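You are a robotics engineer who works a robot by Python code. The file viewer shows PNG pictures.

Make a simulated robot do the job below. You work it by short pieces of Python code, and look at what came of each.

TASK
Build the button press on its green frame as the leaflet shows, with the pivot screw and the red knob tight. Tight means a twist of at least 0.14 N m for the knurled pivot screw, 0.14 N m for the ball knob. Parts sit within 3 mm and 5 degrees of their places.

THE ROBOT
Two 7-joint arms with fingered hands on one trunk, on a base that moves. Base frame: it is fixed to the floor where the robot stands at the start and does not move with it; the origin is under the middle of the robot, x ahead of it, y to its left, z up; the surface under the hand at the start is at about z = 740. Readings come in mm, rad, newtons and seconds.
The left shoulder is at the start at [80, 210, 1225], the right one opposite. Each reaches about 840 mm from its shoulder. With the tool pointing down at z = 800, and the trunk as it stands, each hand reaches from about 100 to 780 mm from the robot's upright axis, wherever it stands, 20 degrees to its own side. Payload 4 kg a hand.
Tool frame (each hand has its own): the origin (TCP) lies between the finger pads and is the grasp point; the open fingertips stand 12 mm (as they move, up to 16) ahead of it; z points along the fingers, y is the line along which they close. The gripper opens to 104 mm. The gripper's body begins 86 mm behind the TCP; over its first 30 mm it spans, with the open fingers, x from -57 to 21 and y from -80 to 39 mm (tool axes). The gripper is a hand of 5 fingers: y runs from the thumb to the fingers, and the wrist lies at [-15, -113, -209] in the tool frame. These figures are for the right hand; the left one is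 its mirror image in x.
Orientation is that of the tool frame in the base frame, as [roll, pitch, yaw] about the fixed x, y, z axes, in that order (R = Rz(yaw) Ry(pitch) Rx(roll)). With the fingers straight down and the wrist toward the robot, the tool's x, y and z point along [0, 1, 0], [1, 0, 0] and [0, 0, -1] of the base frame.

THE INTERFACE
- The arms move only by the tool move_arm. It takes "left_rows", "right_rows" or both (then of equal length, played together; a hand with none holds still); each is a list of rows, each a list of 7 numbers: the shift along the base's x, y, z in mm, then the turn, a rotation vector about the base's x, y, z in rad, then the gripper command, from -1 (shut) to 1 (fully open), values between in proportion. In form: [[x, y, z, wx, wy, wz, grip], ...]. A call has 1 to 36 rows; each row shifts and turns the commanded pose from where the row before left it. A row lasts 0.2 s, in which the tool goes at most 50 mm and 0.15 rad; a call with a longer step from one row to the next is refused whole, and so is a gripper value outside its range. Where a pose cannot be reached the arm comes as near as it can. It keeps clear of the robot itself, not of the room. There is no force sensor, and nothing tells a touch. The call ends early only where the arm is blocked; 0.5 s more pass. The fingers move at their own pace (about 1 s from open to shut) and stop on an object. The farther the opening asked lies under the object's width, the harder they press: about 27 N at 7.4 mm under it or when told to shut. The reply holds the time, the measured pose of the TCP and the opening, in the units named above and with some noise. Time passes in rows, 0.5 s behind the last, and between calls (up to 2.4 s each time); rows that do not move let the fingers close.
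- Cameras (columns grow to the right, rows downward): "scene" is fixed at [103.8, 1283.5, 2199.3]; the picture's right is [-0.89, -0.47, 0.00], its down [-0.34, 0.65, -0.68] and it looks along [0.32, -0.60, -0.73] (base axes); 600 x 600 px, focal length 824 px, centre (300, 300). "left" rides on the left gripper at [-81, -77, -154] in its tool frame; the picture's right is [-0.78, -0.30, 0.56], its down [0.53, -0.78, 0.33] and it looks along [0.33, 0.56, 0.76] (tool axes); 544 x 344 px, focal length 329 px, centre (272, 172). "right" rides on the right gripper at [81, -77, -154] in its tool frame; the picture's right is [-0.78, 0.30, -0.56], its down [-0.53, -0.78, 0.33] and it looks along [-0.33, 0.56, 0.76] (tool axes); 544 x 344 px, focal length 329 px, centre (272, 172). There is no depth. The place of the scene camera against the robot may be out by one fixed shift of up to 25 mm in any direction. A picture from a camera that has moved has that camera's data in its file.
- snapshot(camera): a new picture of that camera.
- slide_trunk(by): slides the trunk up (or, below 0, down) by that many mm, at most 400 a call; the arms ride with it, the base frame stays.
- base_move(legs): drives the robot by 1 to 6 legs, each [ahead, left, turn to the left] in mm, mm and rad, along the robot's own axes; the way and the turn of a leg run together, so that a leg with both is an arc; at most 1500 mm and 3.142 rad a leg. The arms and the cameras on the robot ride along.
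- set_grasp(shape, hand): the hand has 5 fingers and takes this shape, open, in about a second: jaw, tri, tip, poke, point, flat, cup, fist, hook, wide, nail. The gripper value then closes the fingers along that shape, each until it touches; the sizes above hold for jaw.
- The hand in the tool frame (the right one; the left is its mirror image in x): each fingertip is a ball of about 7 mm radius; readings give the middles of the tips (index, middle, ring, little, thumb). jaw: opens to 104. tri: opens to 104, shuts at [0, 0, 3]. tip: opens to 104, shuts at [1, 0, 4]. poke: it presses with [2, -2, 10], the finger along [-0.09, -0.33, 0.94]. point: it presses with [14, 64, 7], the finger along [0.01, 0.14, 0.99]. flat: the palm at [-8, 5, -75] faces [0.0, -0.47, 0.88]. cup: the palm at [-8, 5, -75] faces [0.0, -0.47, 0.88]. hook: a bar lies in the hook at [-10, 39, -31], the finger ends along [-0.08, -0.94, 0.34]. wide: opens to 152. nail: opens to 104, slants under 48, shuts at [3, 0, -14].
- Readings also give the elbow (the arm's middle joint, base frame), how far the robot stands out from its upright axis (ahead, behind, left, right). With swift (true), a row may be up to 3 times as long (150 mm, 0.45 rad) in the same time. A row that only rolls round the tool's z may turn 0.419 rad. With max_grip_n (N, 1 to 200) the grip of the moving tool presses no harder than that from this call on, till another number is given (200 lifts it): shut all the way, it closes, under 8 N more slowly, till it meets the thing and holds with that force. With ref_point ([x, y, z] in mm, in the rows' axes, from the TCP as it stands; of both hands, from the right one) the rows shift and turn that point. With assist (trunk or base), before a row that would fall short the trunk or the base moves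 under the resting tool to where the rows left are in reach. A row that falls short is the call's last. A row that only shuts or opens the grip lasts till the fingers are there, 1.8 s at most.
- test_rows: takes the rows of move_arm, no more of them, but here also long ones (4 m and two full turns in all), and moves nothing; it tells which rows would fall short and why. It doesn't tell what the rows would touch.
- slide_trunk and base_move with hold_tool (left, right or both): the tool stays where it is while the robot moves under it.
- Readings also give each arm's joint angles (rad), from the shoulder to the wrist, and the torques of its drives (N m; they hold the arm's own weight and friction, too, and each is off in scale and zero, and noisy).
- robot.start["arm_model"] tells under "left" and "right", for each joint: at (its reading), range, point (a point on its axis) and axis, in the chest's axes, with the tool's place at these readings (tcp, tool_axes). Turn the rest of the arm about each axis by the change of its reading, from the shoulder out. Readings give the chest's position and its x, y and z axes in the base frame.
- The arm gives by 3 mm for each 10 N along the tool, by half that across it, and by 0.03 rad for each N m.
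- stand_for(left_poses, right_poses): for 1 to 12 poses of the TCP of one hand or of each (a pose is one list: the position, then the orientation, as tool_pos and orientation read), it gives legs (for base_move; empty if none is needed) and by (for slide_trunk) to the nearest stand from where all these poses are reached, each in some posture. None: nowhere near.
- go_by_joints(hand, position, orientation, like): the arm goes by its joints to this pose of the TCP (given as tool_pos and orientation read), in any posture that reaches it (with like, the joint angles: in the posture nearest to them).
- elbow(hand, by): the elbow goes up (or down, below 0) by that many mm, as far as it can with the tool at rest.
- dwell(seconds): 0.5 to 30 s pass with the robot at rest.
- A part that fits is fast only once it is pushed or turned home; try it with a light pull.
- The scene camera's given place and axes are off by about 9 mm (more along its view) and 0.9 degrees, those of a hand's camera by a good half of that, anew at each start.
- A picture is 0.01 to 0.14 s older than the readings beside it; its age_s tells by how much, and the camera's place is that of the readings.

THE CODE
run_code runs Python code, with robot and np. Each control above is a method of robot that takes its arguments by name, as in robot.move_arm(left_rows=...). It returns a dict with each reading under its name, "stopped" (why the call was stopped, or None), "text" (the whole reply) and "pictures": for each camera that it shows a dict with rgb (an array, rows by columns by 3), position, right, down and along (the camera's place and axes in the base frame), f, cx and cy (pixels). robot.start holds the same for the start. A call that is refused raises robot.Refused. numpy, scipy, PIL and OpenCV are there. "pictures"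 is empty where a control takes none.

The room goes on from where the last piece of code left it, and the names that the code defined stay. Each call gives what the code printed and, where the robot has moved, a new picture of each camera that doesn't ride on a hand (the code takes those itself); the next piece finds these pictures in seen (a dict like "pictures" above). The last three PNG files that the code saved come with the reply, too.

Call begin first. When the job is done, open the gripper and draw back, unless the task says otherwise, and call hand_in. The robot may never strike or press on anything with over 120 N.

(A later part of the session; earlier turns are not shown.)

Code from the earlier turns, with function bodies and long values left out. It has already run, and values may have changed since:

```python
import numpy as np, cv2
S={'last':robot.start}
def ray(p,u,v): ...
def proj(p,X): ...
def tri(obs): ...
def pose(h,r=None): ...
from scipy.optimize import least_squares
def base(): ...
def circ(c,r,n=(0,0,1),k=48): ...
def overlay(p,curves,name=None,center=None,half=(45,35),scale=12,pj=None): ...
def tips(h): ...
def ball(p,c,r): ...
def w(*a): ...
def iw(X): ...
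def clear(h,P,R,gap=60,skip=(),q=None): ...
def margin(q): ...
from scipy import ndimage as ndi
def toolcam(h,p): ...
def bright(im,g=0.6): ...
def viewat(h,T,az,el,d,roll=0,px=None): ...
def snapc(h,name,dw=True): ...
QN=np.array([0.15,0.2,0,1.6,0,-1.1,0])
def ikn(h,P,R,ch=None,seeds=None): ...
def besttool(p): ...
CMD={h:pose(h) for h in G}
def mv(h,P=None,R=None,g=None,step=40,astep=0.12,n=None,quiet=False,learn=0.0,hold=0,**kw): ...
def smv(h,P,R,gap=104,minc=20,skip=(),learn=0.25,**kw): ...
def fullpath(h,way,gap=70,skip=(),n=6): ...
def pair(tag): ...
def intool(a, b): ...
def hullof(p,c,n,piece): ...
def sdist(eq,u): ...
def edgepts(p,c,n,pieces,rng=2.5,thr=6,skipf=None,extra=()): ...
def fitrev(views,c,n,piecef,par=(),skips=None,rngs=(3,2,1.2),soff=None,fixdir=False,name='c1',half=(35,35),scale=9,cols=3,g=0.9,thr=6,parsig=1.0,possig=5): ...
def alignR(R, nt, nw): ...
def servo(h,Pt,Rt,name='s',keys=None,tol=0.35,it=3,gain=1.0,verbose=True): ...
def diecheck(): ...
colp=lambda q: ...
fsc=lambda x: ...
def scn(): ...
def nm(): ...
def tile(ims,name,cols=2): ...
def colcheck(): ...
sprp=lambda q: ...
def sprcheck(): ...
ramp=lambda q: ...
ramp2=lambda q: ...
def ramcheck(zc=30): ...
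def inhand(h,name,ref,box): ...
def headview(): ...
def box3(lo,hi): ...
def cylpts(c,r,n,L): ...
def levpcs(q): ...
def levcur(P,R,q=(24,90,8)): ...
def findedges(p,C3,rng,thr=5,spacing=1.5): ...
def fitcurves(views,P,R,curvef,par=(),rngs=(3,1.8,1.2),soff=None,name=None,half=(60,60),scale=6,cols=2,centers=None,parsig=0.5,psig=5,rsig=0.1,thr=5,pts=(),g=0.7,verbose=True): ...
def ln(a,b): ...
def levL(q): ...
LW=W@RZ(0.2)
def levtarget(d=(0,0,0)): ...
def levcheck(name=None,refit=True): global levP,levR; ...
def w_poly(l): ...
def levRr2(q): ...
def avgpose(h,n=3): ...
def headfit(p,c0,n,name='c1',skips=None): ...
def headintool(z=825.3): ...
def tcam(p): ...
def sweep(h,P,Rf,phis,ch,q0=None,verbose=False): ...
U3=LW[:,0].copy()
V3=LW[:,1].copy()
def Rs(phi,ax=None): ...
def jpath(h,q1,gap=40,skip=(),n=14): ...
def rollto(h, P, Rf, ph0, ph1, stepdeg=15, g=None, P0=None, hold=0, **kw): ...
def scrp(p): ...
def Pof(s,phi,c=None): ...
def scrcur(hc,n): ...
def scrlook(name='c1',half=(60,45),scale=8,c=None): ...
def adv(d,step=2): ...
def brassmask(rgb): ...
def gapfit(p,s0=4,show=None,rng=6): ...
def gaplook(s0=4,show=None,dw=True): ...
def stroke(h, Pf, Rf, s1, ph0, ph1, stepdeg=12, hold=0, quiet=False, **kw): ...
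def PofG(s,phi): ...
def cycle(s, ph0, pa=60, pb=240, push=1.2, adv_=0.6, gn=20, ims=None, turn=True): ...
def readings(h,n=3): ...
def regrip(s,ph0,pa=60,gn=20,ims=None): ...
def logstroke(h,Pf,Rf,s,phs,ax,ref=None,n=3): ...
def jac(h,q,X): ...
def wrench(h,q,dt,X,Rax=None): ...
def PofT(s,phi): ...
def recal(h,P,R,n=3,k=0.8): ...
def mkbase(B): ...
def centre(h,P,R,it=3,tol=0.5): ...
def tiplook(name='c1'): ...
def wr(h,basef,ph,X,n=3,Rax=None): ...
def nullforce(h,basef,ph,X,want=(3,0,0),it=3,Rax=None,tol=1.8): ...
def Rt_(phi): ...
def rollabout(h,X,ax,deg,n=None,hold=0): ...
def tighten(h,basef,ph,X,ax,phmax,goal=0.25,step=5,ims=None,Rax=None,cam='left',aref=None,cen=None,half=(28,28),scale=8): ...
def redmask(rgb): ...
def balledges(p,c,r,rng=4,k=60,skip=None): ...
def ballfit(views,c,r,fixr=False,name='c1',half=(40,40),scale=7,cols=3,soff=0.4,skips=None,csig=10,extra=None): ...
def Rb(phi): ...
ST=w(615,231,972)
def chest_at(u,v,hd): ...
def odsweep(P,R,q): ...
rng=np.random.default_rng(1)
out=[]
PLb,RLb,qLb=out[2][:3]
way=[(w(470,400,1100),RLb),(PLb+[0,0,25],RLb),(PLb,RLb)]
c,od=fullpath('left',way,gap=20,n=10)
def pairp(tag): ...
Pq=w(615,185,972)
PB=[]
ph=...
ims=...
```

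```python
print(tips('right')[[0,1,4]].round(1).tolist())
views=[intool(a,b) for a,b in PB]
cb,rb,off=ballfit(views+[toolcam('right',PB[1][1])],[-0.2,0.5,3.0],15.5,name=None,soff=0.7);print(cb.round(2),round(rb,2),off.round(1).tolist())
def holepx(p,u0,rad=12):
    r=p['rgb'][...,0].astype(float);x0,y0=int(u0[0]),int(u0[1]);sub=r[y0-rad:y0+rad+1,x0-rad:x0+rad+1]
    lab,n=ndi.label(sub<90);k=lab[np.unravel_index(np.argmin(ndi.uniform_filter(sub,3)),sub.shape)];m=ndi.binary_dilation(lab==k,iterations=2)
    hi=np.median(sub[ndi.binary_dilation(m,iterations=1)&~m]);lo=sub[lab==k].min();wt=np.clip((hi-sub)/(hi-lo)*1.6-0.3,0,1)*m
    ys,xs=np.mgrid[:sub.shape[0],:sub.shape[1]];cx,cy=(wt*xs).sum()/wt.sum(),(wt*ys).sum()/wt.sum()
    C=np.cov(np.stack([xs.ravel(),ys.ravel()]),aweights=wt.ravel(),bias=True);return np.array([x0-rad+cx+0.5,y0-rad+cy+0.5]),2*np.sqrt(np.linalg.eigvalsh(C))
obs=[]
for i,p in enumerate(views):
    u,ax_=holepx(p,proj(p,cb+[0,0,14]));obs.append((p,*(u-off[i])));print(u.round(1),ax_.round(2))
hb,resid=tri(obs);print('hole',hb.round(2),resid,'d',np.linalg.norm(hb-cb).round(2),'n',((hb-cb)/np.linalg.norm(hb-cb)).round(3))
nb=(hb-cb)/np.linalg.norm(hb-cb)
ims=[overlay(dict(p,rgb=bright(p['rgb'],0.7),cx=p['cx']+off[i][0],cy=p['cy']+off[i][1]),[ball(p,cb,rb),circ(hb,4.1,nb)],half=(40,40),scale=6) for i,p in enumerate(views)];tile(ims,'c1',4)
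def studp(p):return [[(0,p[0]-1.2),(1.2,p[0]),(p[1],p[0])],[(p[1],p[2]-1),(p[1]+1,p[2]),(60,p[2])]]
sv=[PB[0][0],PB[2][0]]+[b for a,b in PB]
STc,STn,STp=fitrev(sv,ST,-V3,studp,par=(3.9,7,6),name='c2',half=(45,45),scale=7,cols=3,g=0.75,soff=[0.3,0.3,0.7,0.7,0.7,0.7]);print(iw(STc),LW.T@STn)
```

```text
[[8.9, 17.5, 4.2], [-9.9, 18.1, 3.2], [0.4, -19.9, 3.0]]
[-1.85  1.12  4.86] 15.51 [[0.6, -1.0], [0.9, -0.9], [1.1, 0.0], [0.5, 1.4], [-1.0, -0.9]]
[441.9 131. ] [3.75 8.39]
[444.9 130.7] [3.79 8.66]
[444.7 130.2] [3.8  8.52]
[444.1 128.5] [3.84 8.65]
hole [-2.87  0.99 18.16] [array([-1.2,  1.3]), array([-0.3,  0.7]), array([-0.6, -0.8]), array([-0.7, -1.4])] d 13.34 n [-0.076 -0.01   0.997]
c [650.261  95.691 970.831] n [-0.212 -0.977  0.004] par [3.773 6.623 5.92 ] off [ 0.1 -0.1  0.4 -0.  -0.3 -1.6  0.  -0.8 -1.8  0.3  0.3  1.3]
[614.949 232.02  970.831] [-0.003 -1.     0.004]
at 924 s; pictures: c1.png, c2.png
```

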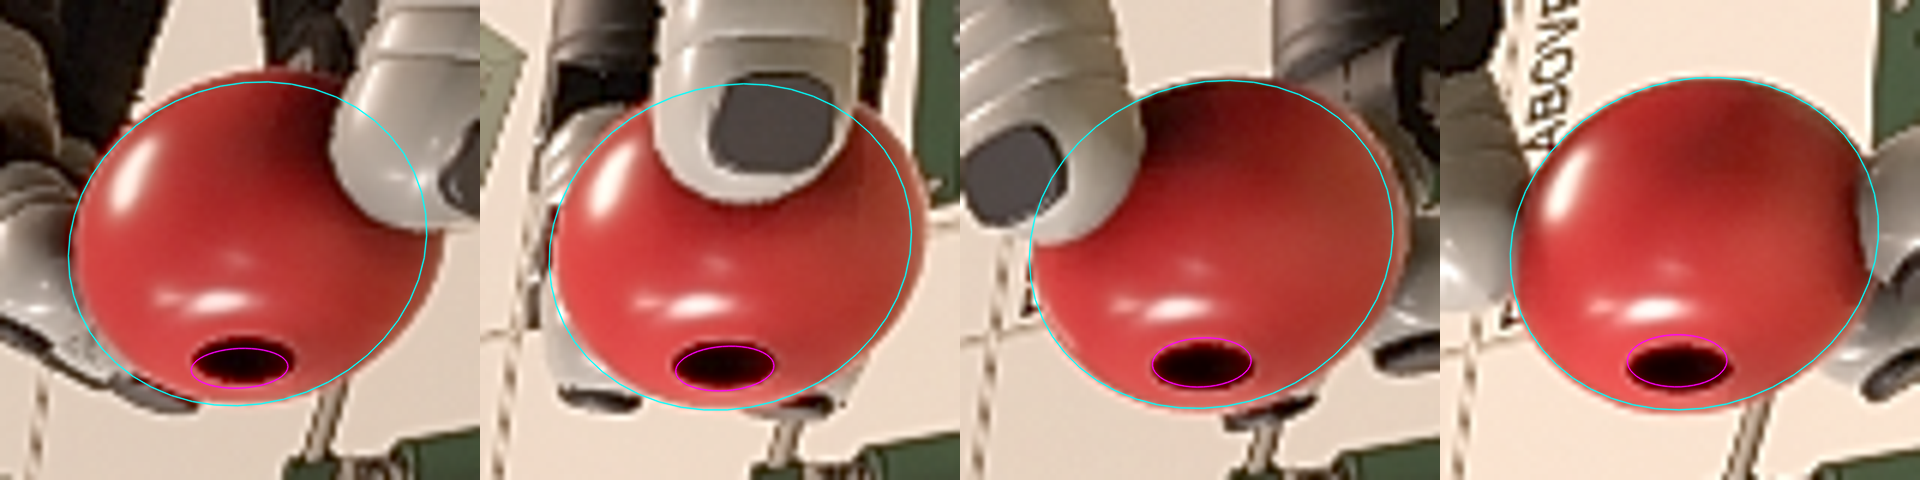

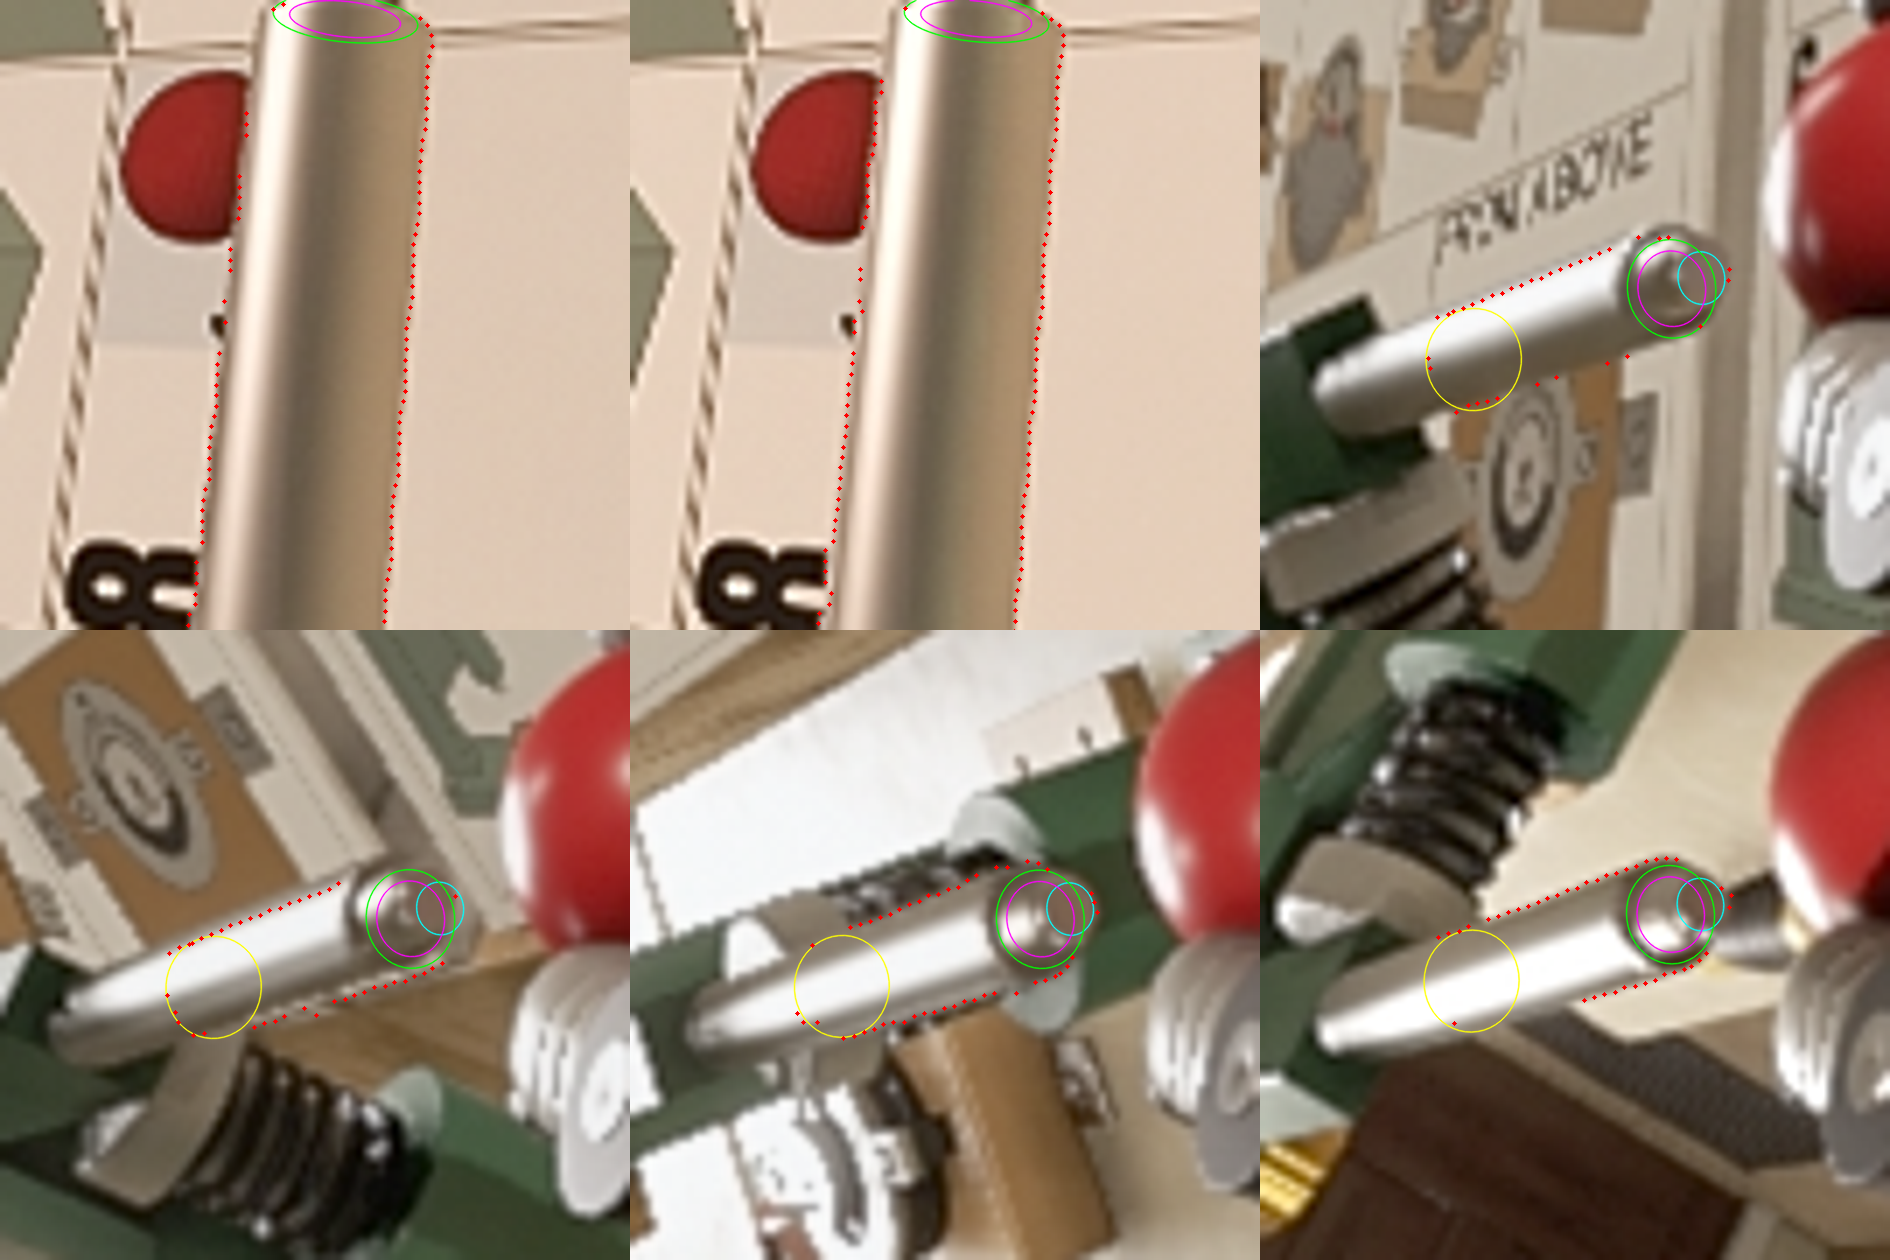

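```python
def ball1(p,c0,r=15.6):
    c=np.array(c0,float)
    for rg in (8,5,3):
        E=balledges(p,c,r,rg);D=np.array([ray(p,*u)[1] for u in E])
        def f(x):
            res=(np.linalg.norm(np.cross(D,x-p['position']),axis=1)-r)/0.25;return np.r_[np.sign(res)*np.sqrt(np.log1p(res**2)),(x-c0)/10]
        c=least_squares(f,c).x
    return c,E
def holedir(p,c,u,dh):
    o,d=ray(p,*u);t=(c-o)@d;m=np.linalg.norm(o+d*t-c);t-=np.sqrt(max(dh**2-m**2,0));return (o+d*t-c)/dh
ims=[];RES=[]
for i,(a,b) in enumerate(PB):
    Pt,Rt=besttool(b);c,E=ball1(a,Pt+Rt@cb);u,ax_=holepx(a,proj(a,c+Rt[:,2]*13.5));RES.append((c,u,Pt,Rt))
    print('c tool',(Rt.T@(c-Pt)).round(1),'world off',(LW.T@(c-Pt)).round(1),'ndir',[(Rt.T@holedir(a,c,u,dh)).round(3)[:2].tolist() for dh in (13,13.7,14.4)],len(E))
    cen=proj(a,c);im=overlay(dict(a,rgb=bright(a['rgb'],0.75)),[ball(a,c,15.6),circ(c+Rt[:,2]*13.7,4.1,Rt[:,2])],center=cen,half=(40,40),scale=6).copy();o=np.array([int(cen[0]-40),int(cen[1]-40)])
    for x in E:cv2.circle(im,tuple(map(int,(x-o)*6)),2,(0,255,0),-1)
    ims.append(im)
for a,b in PB:
    p=toolcam('right',b);c,E=ball1(p,np.array([-0.5,0.5,3.5]));print('right cam',c.round(2),len(E));cen=proj(p,c)
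    im=overlay(dict(p,rgb=bright(p['rgb'],0.75)),[ball(p,c,15.6)],center=cen,half=(40,40),scale=6).copy();o=np.array([int(cen[0]-40),int(cen[1]-40)])
    for x in E:cv2.circle(im,tuple(map(int,(x-o)*6)),2,(0,255,0),-1)
    ims.append(im)
tile(ims,'c1',4)
```

```text
c tool [-0.  -2.5  6.1] world off [-1.9  6.1 -1.7] ndir [[-0.044, -0.011], [0.015, -0.073], [0.063, -0.122]] 45
c tool [-2.6 -3.7  6.4] world off [-3.7  6.4 -2.6] ndir [[-0.044, 0.053], [-0.037, -0.038], [-0.032, -0.109]] 45
c tool [-2.8  1.8  5.1] world off [-0.7  5.1 -3.3] ndir [[-0.003, 0.034], [-0.06, -0.03], [-0.105, -0.081]] 48
c tool [-1.4  1.6  5.8] world off [-1.3  5.8 -1.8] ndir [[0.026, 0.026], [-0.058, 0.013], [-0.126, 0.004]] 56
right cam [-1.75  1.89  6.39] 44
right cam [-1.67  2.2   6.67] 48
right cam [-2.88  3.05  8.76] 52
right cam [-2.29  2.24  7.57] 46
at 924 s; pictures: c1.png
```

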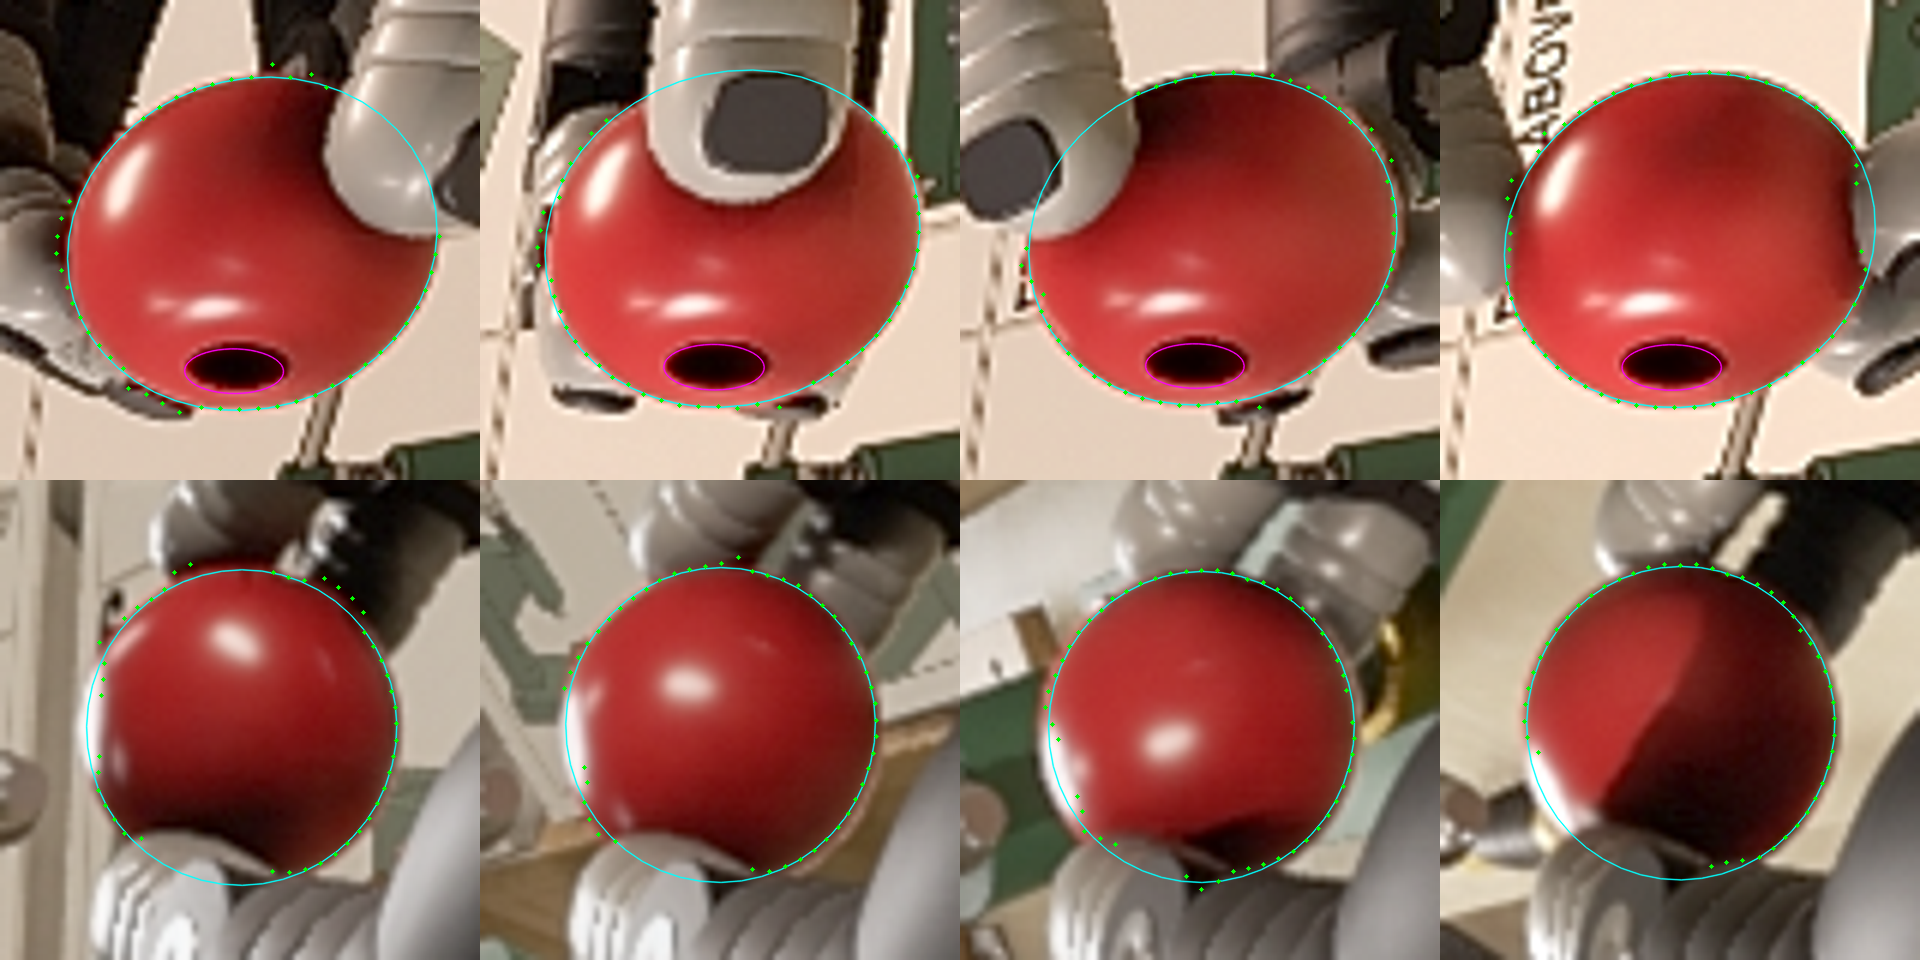

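```python
import io,contextlib
SA=STc.copy();AX=V3.copy();RB=15.65;DH=13.3
cBt=np.array([-0.7,1.0,4.6])
def PofB(s,phi,c=None):
    # s: distance from the ball's flat to the rod's shoulder
    return SA+AX*(6.6-s-DH)+[0,0,1.2]-Rb(phi)@(cBt if c is None else c)
def rodshift(p,d0=8,d1=70,stud=False):
    pcs=[[(d0,5.92),(d1,5.92)]];o=np.zeros(2)
    ax=proj(p,SA+AX*d1)-proj(p,SA+AX*d0);ax/=np.linalg.norm(ax);nn=np.array([-ax[1],ax[0]]);e0,e1=proj(p,SA+AX*(d0+4))@ax,proj(p,SA+AX*(d1-8))@ax
    m=redmask(p['rgb'])
    for rg in (3.5,2):
        q=dict(p,cx=p['cx']+o[0],cy=p['cy']+o[1]);E=np.array([u for k,u in edgepts(q,SA,-AX,pcs,rg,6) if e0<u@ax<e1])
        sd=sdist(hullof(q,SA,-AX,pcs[0])[1],E);side=np.sign((E-proj(q,SA+AX*30))@nn)
        o=o+nn*(np.median(sd[side>0])-np.median(sd[side<0]))/2
    return o,nn
def balllook(name='c1',guess=None,half=(50,50),scale=9):
    a,b=pairp(nm());Pt,Rt=besttool(b);c0=Pt+Rt@cBt if guess is None else guess;obs=[];cams=[]
    for p in (a,b):
        o,nn=rodshift(p);q=dict(p,cx=p['cx']+o[0],cy=p['cy']+o[1]);c,E=ball1(q,c0-[0,0,1.2],RB);obs.append((q,*proj(q,c)));cams.append(q)
    c,resid=tri(obs);r=LW.T@(c-SA);print('ball centre vs stud tip: du %.1f dz %.1f  s %.1f'%(r[0],r[2],6.6-r[1]-DH),'resid',np.array(resid).ravel(),'| by hand',(LW.T@(c0-SA-[0,0,1.2])).round(1))
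    cur=[circ(SA,2.7,AX),circ(SA+AX*6.6,5.9,AX),circ(SA+AX*60,5.9,AX),circ(c+AX*DH,4.2,AX)]
    if name:tile([overlay(dict(q,rgb=bright(q['rgb'],0.75)),[ball(q,c,RB)]+cur,center=proj(q,SA-AX*4),half=half,scale=scale) for q in cams],name)
    return r,c,cams
P,R=CMD['right'];stroke('right',PofB,Rb,18,-130,-45,stepdeg=12)
mv('right',PofB(11,-45),Rb(-45),step=4,hold=1)
r,c,cams=balllook()
```

```text
Traceback (most recent call last):
  File "code162", line 24, in <module>
    P,R=CMD['right'];stroke('right',PofB,Rb,18,-130,-45,stepdeg=12)
                     ~~~~~~^^^^^^^^^^^^^^^^^^^^^^^^^^^^^^^^^^^^^^^^
  File "code132", line 8, in stroke
    r=upd(robot.move_arm(**{h+'_rows':rows},**kw));CMD[h]=(Pp_,Rp);P1,R1=pose(h)
          ~~~~~~~~~~~~~~^^^^^^^^^^^^^^^^^^^^^^^^^
Refused: row 1 steps farther than a row can; nothing moved
at 924 s; pictures: scene
```

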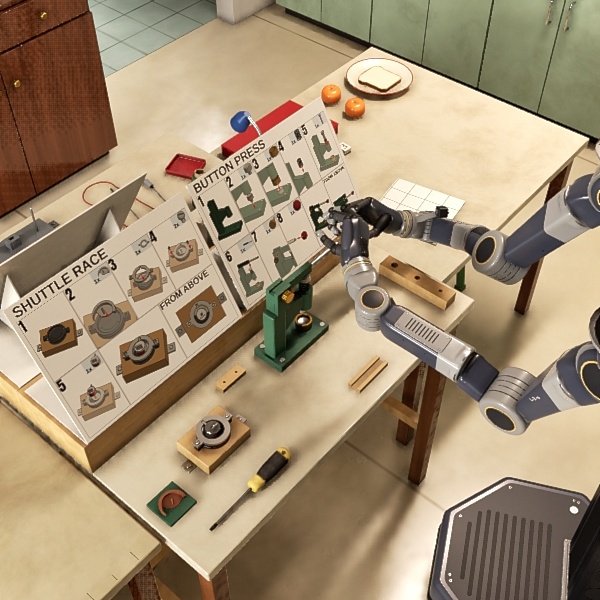

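```python
stroke('right',PofB,Rb,18,-130,-45,stepdeg=8)
mv('right',PofB(11,-45),Rb(-45),step=4,hold=1)
r,c,cams=balllook()
```

```text
right phi -45 err [ 1.1 -0.8 -3.3] [-6.  2.  0.] gap 22.0 q [-0.06  0.56  1.03  1.3   0.65 -1.57  0.72]
right [614.9 209.4 970. ] err [ 0.1 -0.3 -3.2] [-6.  2.  0.] gap 22.8 q [-0.09  0.56  1.03  1.31  0.66 -1.55  0.73]
ball centre vs stud tip: du -0.8 dz -2.9  s 10.1 resid [-0.1  0.1  0.1 -0. ] | by hand [  0.1 -17.7  -3.6]
at 928 s; pictures: scene, c1.png
```

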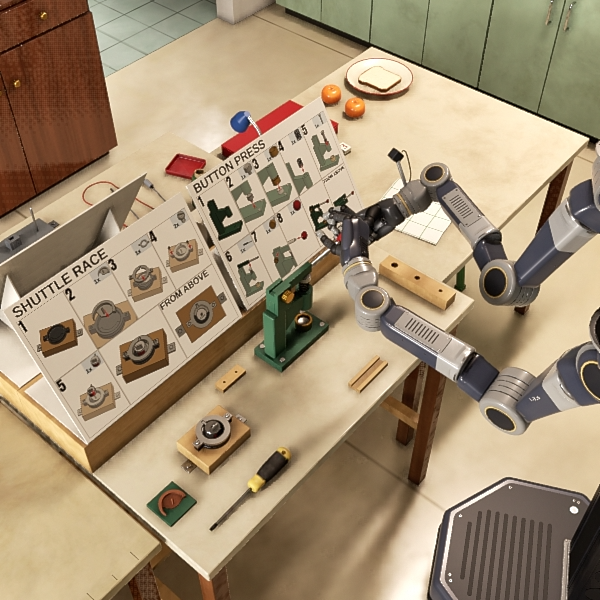

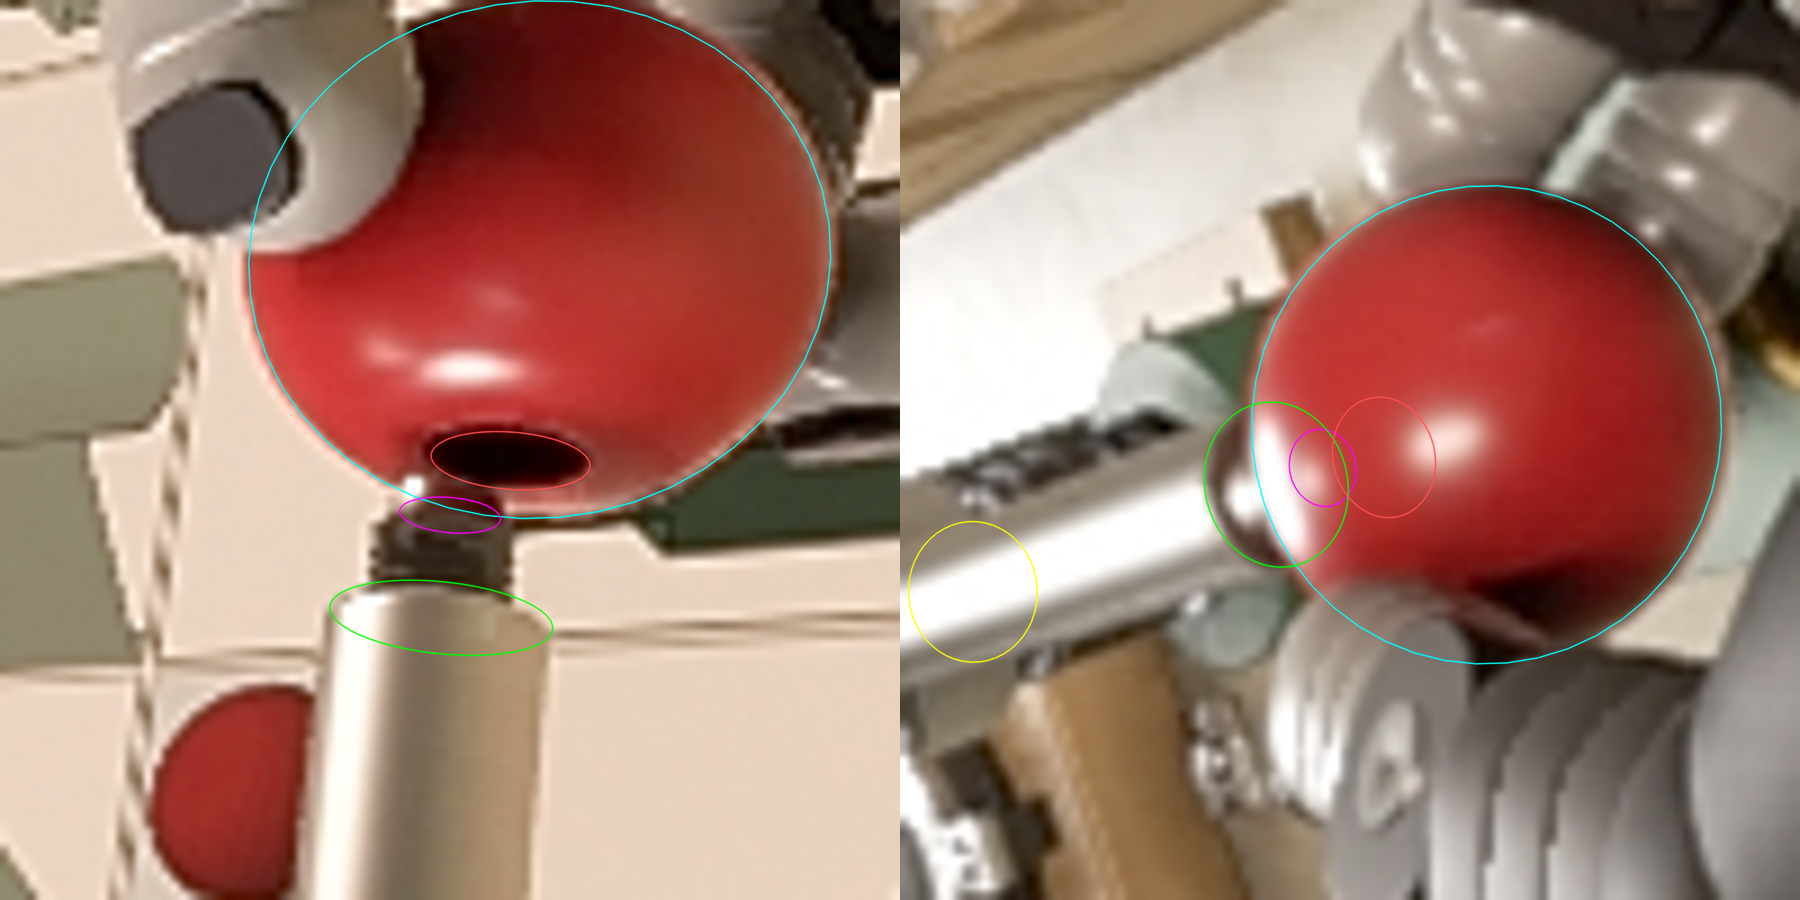

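```python
mv('right',PofB(14,-45),Rb(-45),quiet=True)
recal('right',PofB(14,-45),Rb(-45),4,k=0.9)
mv('right',PofB(14,-45),Rb(-45),quiet=True)
stroke('right',PofB,Rb,14,-45,-140,stepdeg=8)
print(clear('right',*pose('right'),30,('lever',),np.array(S['last']['right_joint angles'])))
B1=logstroke('right',PofB,Rb,14,[-140,-135,-120,-105,-90,-75,-60,-45,-30,-15,0],V3,n=3)
```

```text
free err [ 1.   0.7 -2.9] [-4.  1. -1.]
right phi -140 err [-0.2 -1.   1. ] [-2.  2.  8.] gap 22.4 q [ 0.29  0.68  1.05  0.47  1.32 -1.75 -1.33]
(35.6, 'rack')
-135 e [-0.7 -1.4  2.3] er [-4. -1. -1.] tau [-0.23 12.07 -1.17  4.58  1.07 -0.78 -0.01] gap 21.4 [10.  -8.6  0.3]
-120 e [ 0.2 -1.1  0.5] er [ 5. -3.  5.] tau [-0.05 11.27 -1.6   5.11  1.26 -0.7  -0.02] gap 21.4 [10.  -8.6  0.5]
-105 e [ 0.5 -0.5  0.5] er [-2. -2.  5.] tau [-0.16 10.09 -1.76  5.77  1.35 -0.59 -0.07] gap 21.4 [10.  -8.6  0.5]
-90 e [-0.1 -1.6  0.6] er [ 2. -1.  5.] tau [ 0.01  9.53 -1.88  5.96  1.4  -0.37 -0.06] gap 21.1 [ 8.1 -8.7 -0.2]
-75 e [-0.8 -0.5 -0.1] er [-1. -0.  3.] tau [-0.01  9.33 -1.95  6.01  1.36 -0.18 -0.07] gap 21.1 [ 8.1 -8.7 -0.2]
-60 e [-0.4 -0.3  1.2] er [ 1. -1. -0.] tau [-0.14  9.6  -2.12  6.13  1.35 -0.05 -0.05] gap 21.1 [ 8.1 -8.7 -0.2]
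-45 e [-0.9 -1.6  1.3] er [ 2. -0.  1.] tau [ 0.07 10.51 -1.94  5.92  1.29 -0.   -0.07] gap 21.1 [ 8.1 -8.7 -0.2]
-30 e [-1.6 -1.2  1.8] er [ 2. -1. -2.] tau [ 0.07 11.05 -2.06  5.47  1.21 -0.05 -0.07] gap 22.7 [ 8.4 -8.7  0.2]
-15 e [-1.3 -1.8  1.3] er [ 3.  1. -2.] tau [ 0.12 12.19 -2.07  5.28  1.11 -0.13  0.  ] gap 22.3 [ 9.2 -8.7 -0.8]
0 e [ 0.7 -1.7  0.6] er [ 3. -1. -2.] tau [-0.   13.08 -1.75  5.03  1.07 -0.33 -0.02] gap 22.0 [ 9.2 -9.4 -0.8]
sd [0.132 0.19  0.084 0.174 0.025 0.019 0.02 ]
at 957 s; pictures: scene
```

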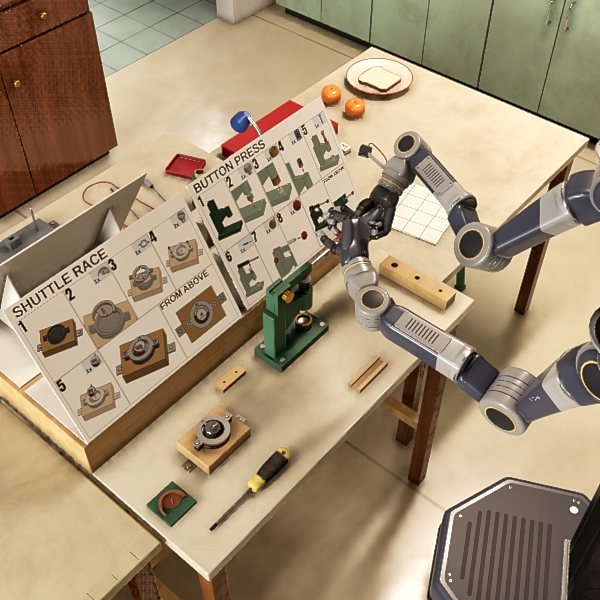

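```python
def mkbase(B,deg=None):
    ph=np.array([d['phi'] for d in B],float);T=np.array([d['t'] for d in B]);m=ph.mean()
    co=np.polyfit((ph-m)/50,T,deg or (2 if len(B)>7 else 1));return lambda p:np.polyval(co,(p-m)/50)
base1=mkbase(B1,4);print(np.std([d['t']-base1(d['phi']) for d in B1],0).round(3))
CMD['right']=(CMD['right'][0]+LW@np.mean([d['e'] for d in B1],0),CMD['right'][1])
stroke('right',PofB,Rb,12,0,-45,stepdeg=8)
mv('right',PofB(11,-45),Rb(-45),step=4,hold=1,quiet=True)
for i in range(3):
    r,c,cams=balllook()
    if abs(r[0])<0.45 and abs(r[2])<0.45:break
    mv('right',CMD['right'][0]-LW@(r*[0.9,0,0.9]),None,hold=1,quiet=True)
offB=CMD['right'][0]-PofB(11,-45);print('offB',(LW.T@offB).round(1))
RAXB=np.stack([V3,-U3,[0,0,1.]],1)
d=wr('right',base1,-45,c,3,RAXB);print(d['w'].round(2))
```

```text
[0.059 0.114 0.057 0.068 0.013 0.013 0.015]
right phi -45 err [ 0.5 -0.3 -1.1] [ 3.  0. -1.] gap 22.0 q [-0.08  0.55  1.02  1.32  0.67 -1.56  0.74]
ball centre vs stud tip: du -0.5 dz -0.1  s 10.1 resid [-0.6  0.4  0.6 -0. ] | by hand [ -0.4 -17.6  -0.3]
ball centre vs stud tip: du -0.4 dz 0.7  s 9.6 resid [-0.1  0.1  0.1 -0. ] | by hand [ -0.2 -17.   -0.5]
ball centre vs stud tip: du 1.8 dz 0.3  s 10.2 resid [ 0.2 -0.1 -0.2  0. ] | by hand [  1.3 -17.   -1.5]
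offB [-0.9  0.  -0.7]
[ 0.04 -0.18  0.22  0.04  0.02 -0.  ]
at 964 s; pictures: scene, c1.png
```

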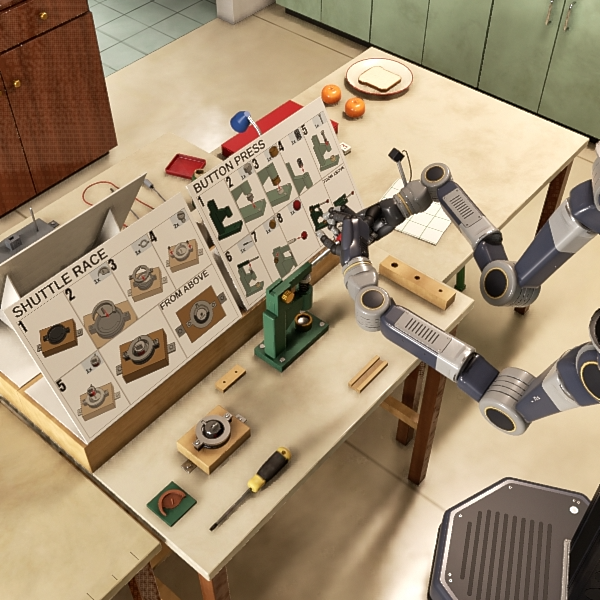

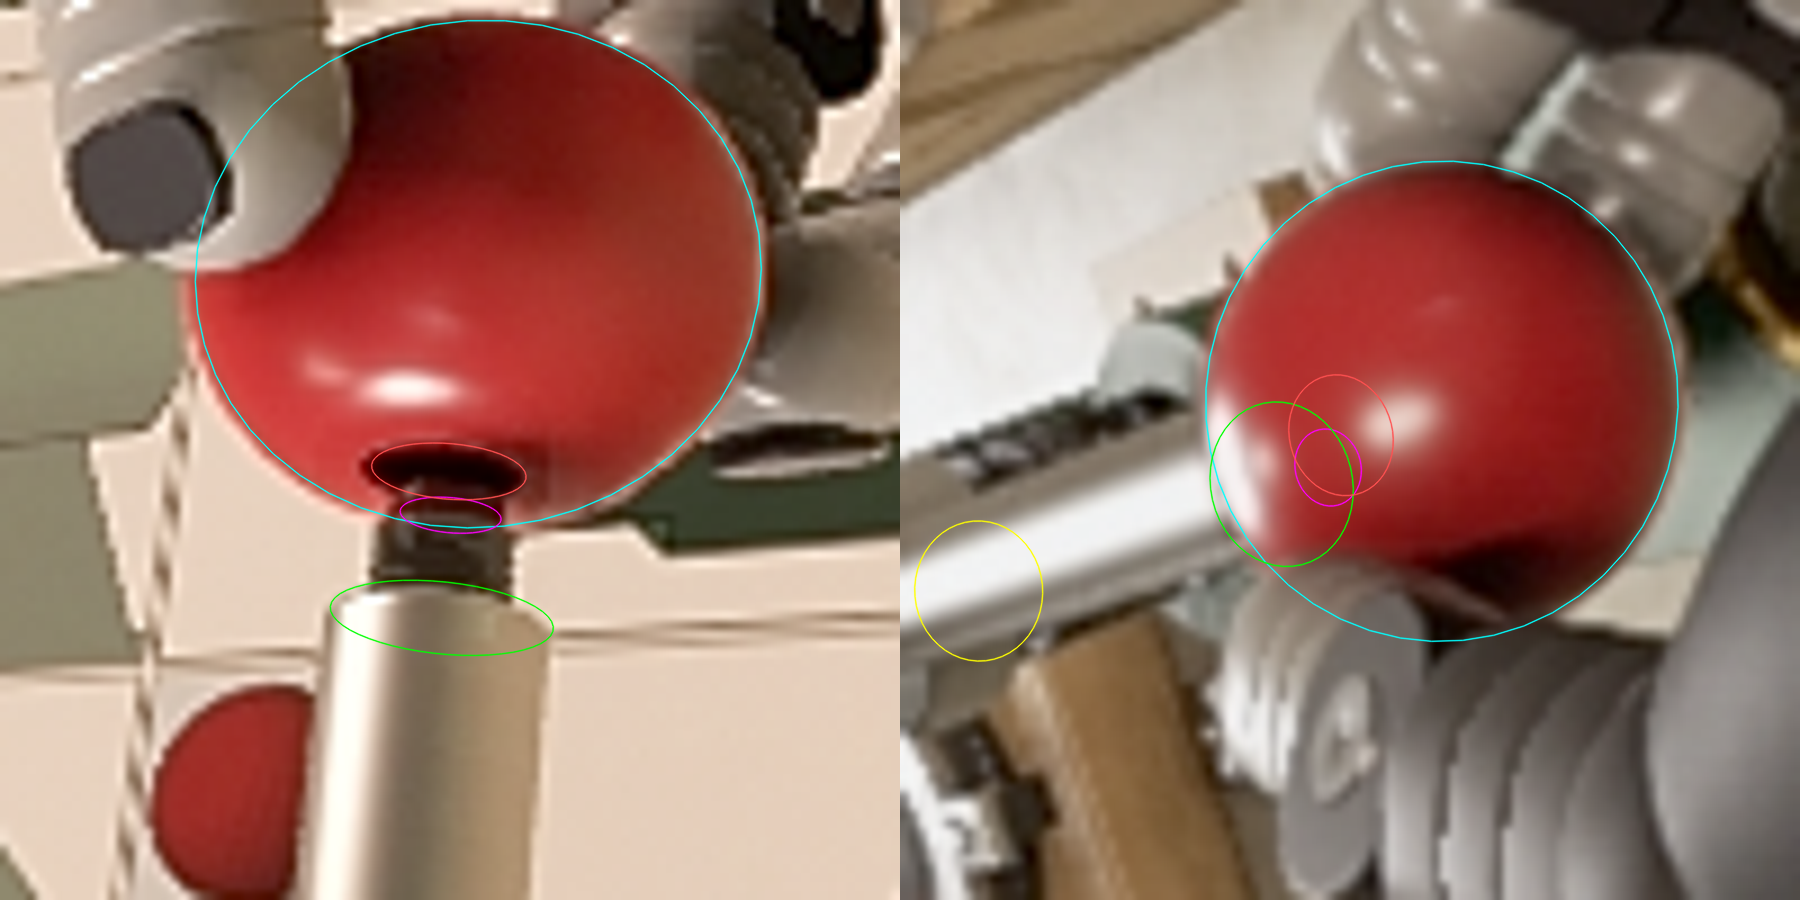

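```python
offB=LW@np.array([-0.3,0,-0.6])
def PB_(s,phi):return PofB(s,phi)+offB
XB=SA-AX*9
for s_ in (9,7.2,5.4,3.6,2.0):
    mv('right',PB_(s_,-45),None,step=2,hold=1,quiet=True)
    r,c,cams=balllook('c1' if s_>6 else 'c2');d=wr('right',base1,-45,XB,2,RAXB);print('  cmd s',s_,'F(V,-U,Z)',d['w'][:3].round(1),'M %.2f'%d['w'][3],tips('right')[[0,1,4]].round(1).tolist())
    if d['w'][0]>3.0:break
```

```text
ball centre vs stud tip: du -0.8 dz -0.6  s 7.5 resid [-0.3  0.2  0.3 -0. ] | by hand [ -0.4 -15.4  -1.5]
  cmd s 9 F(V,-U,Z) [ 0.1 -0.2  0.2] M 0.04 [[9.1, 17.9, 4.1], [-8.5, 19.2, 3.9], [-0.5, -20.4, 3.0]]
ball centre vs stud tip: du 0.6 dz -0.2  s 7.0 resid [-1.2  0.7  1.1 -0.1] | by hand [  0.4 -13.7  -1.2]
  cmd s 7.2 F(V,-U,Z) [ 0.5 -0.1 -0.3] M -0.04 [[9.1, 17.9, 4.1], [-8.5, 19.2, 3.9], [-0.5, -20.4, 3.0]]
ball centre vs stud tip: du 0.3 dz -0.1  s 5.2 resid [ 0.3 -0.1 -0.2  0. ] | by hand [  0.5 -12.4  -1.8]
  cmd s 5.4 F(V,-U,Z) [ 0.8 -0.  -0.8] M -0.02 [[9.1, 17.9, 4.1], [-8.4, 19.4, 3.8], [-0.5, -20.4, 3.0]]
ball centre vs stud tip: du 0.1 dz -0.1  s 4.7 resid [ 0. -0. -0.  0.] | by hand [  0.5 -11.6  -1.2]
  cmd s 3.6 F(V,-U,Z) [ 3.3  0.2 -0.6] M 0.08 [[9.1, 17.9, 4.1], [-8.4, 19.4, 3.8], [0.1, -19.5, 3.8]]
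at 972 s; pictures: scene, c1.png, c2.png
```

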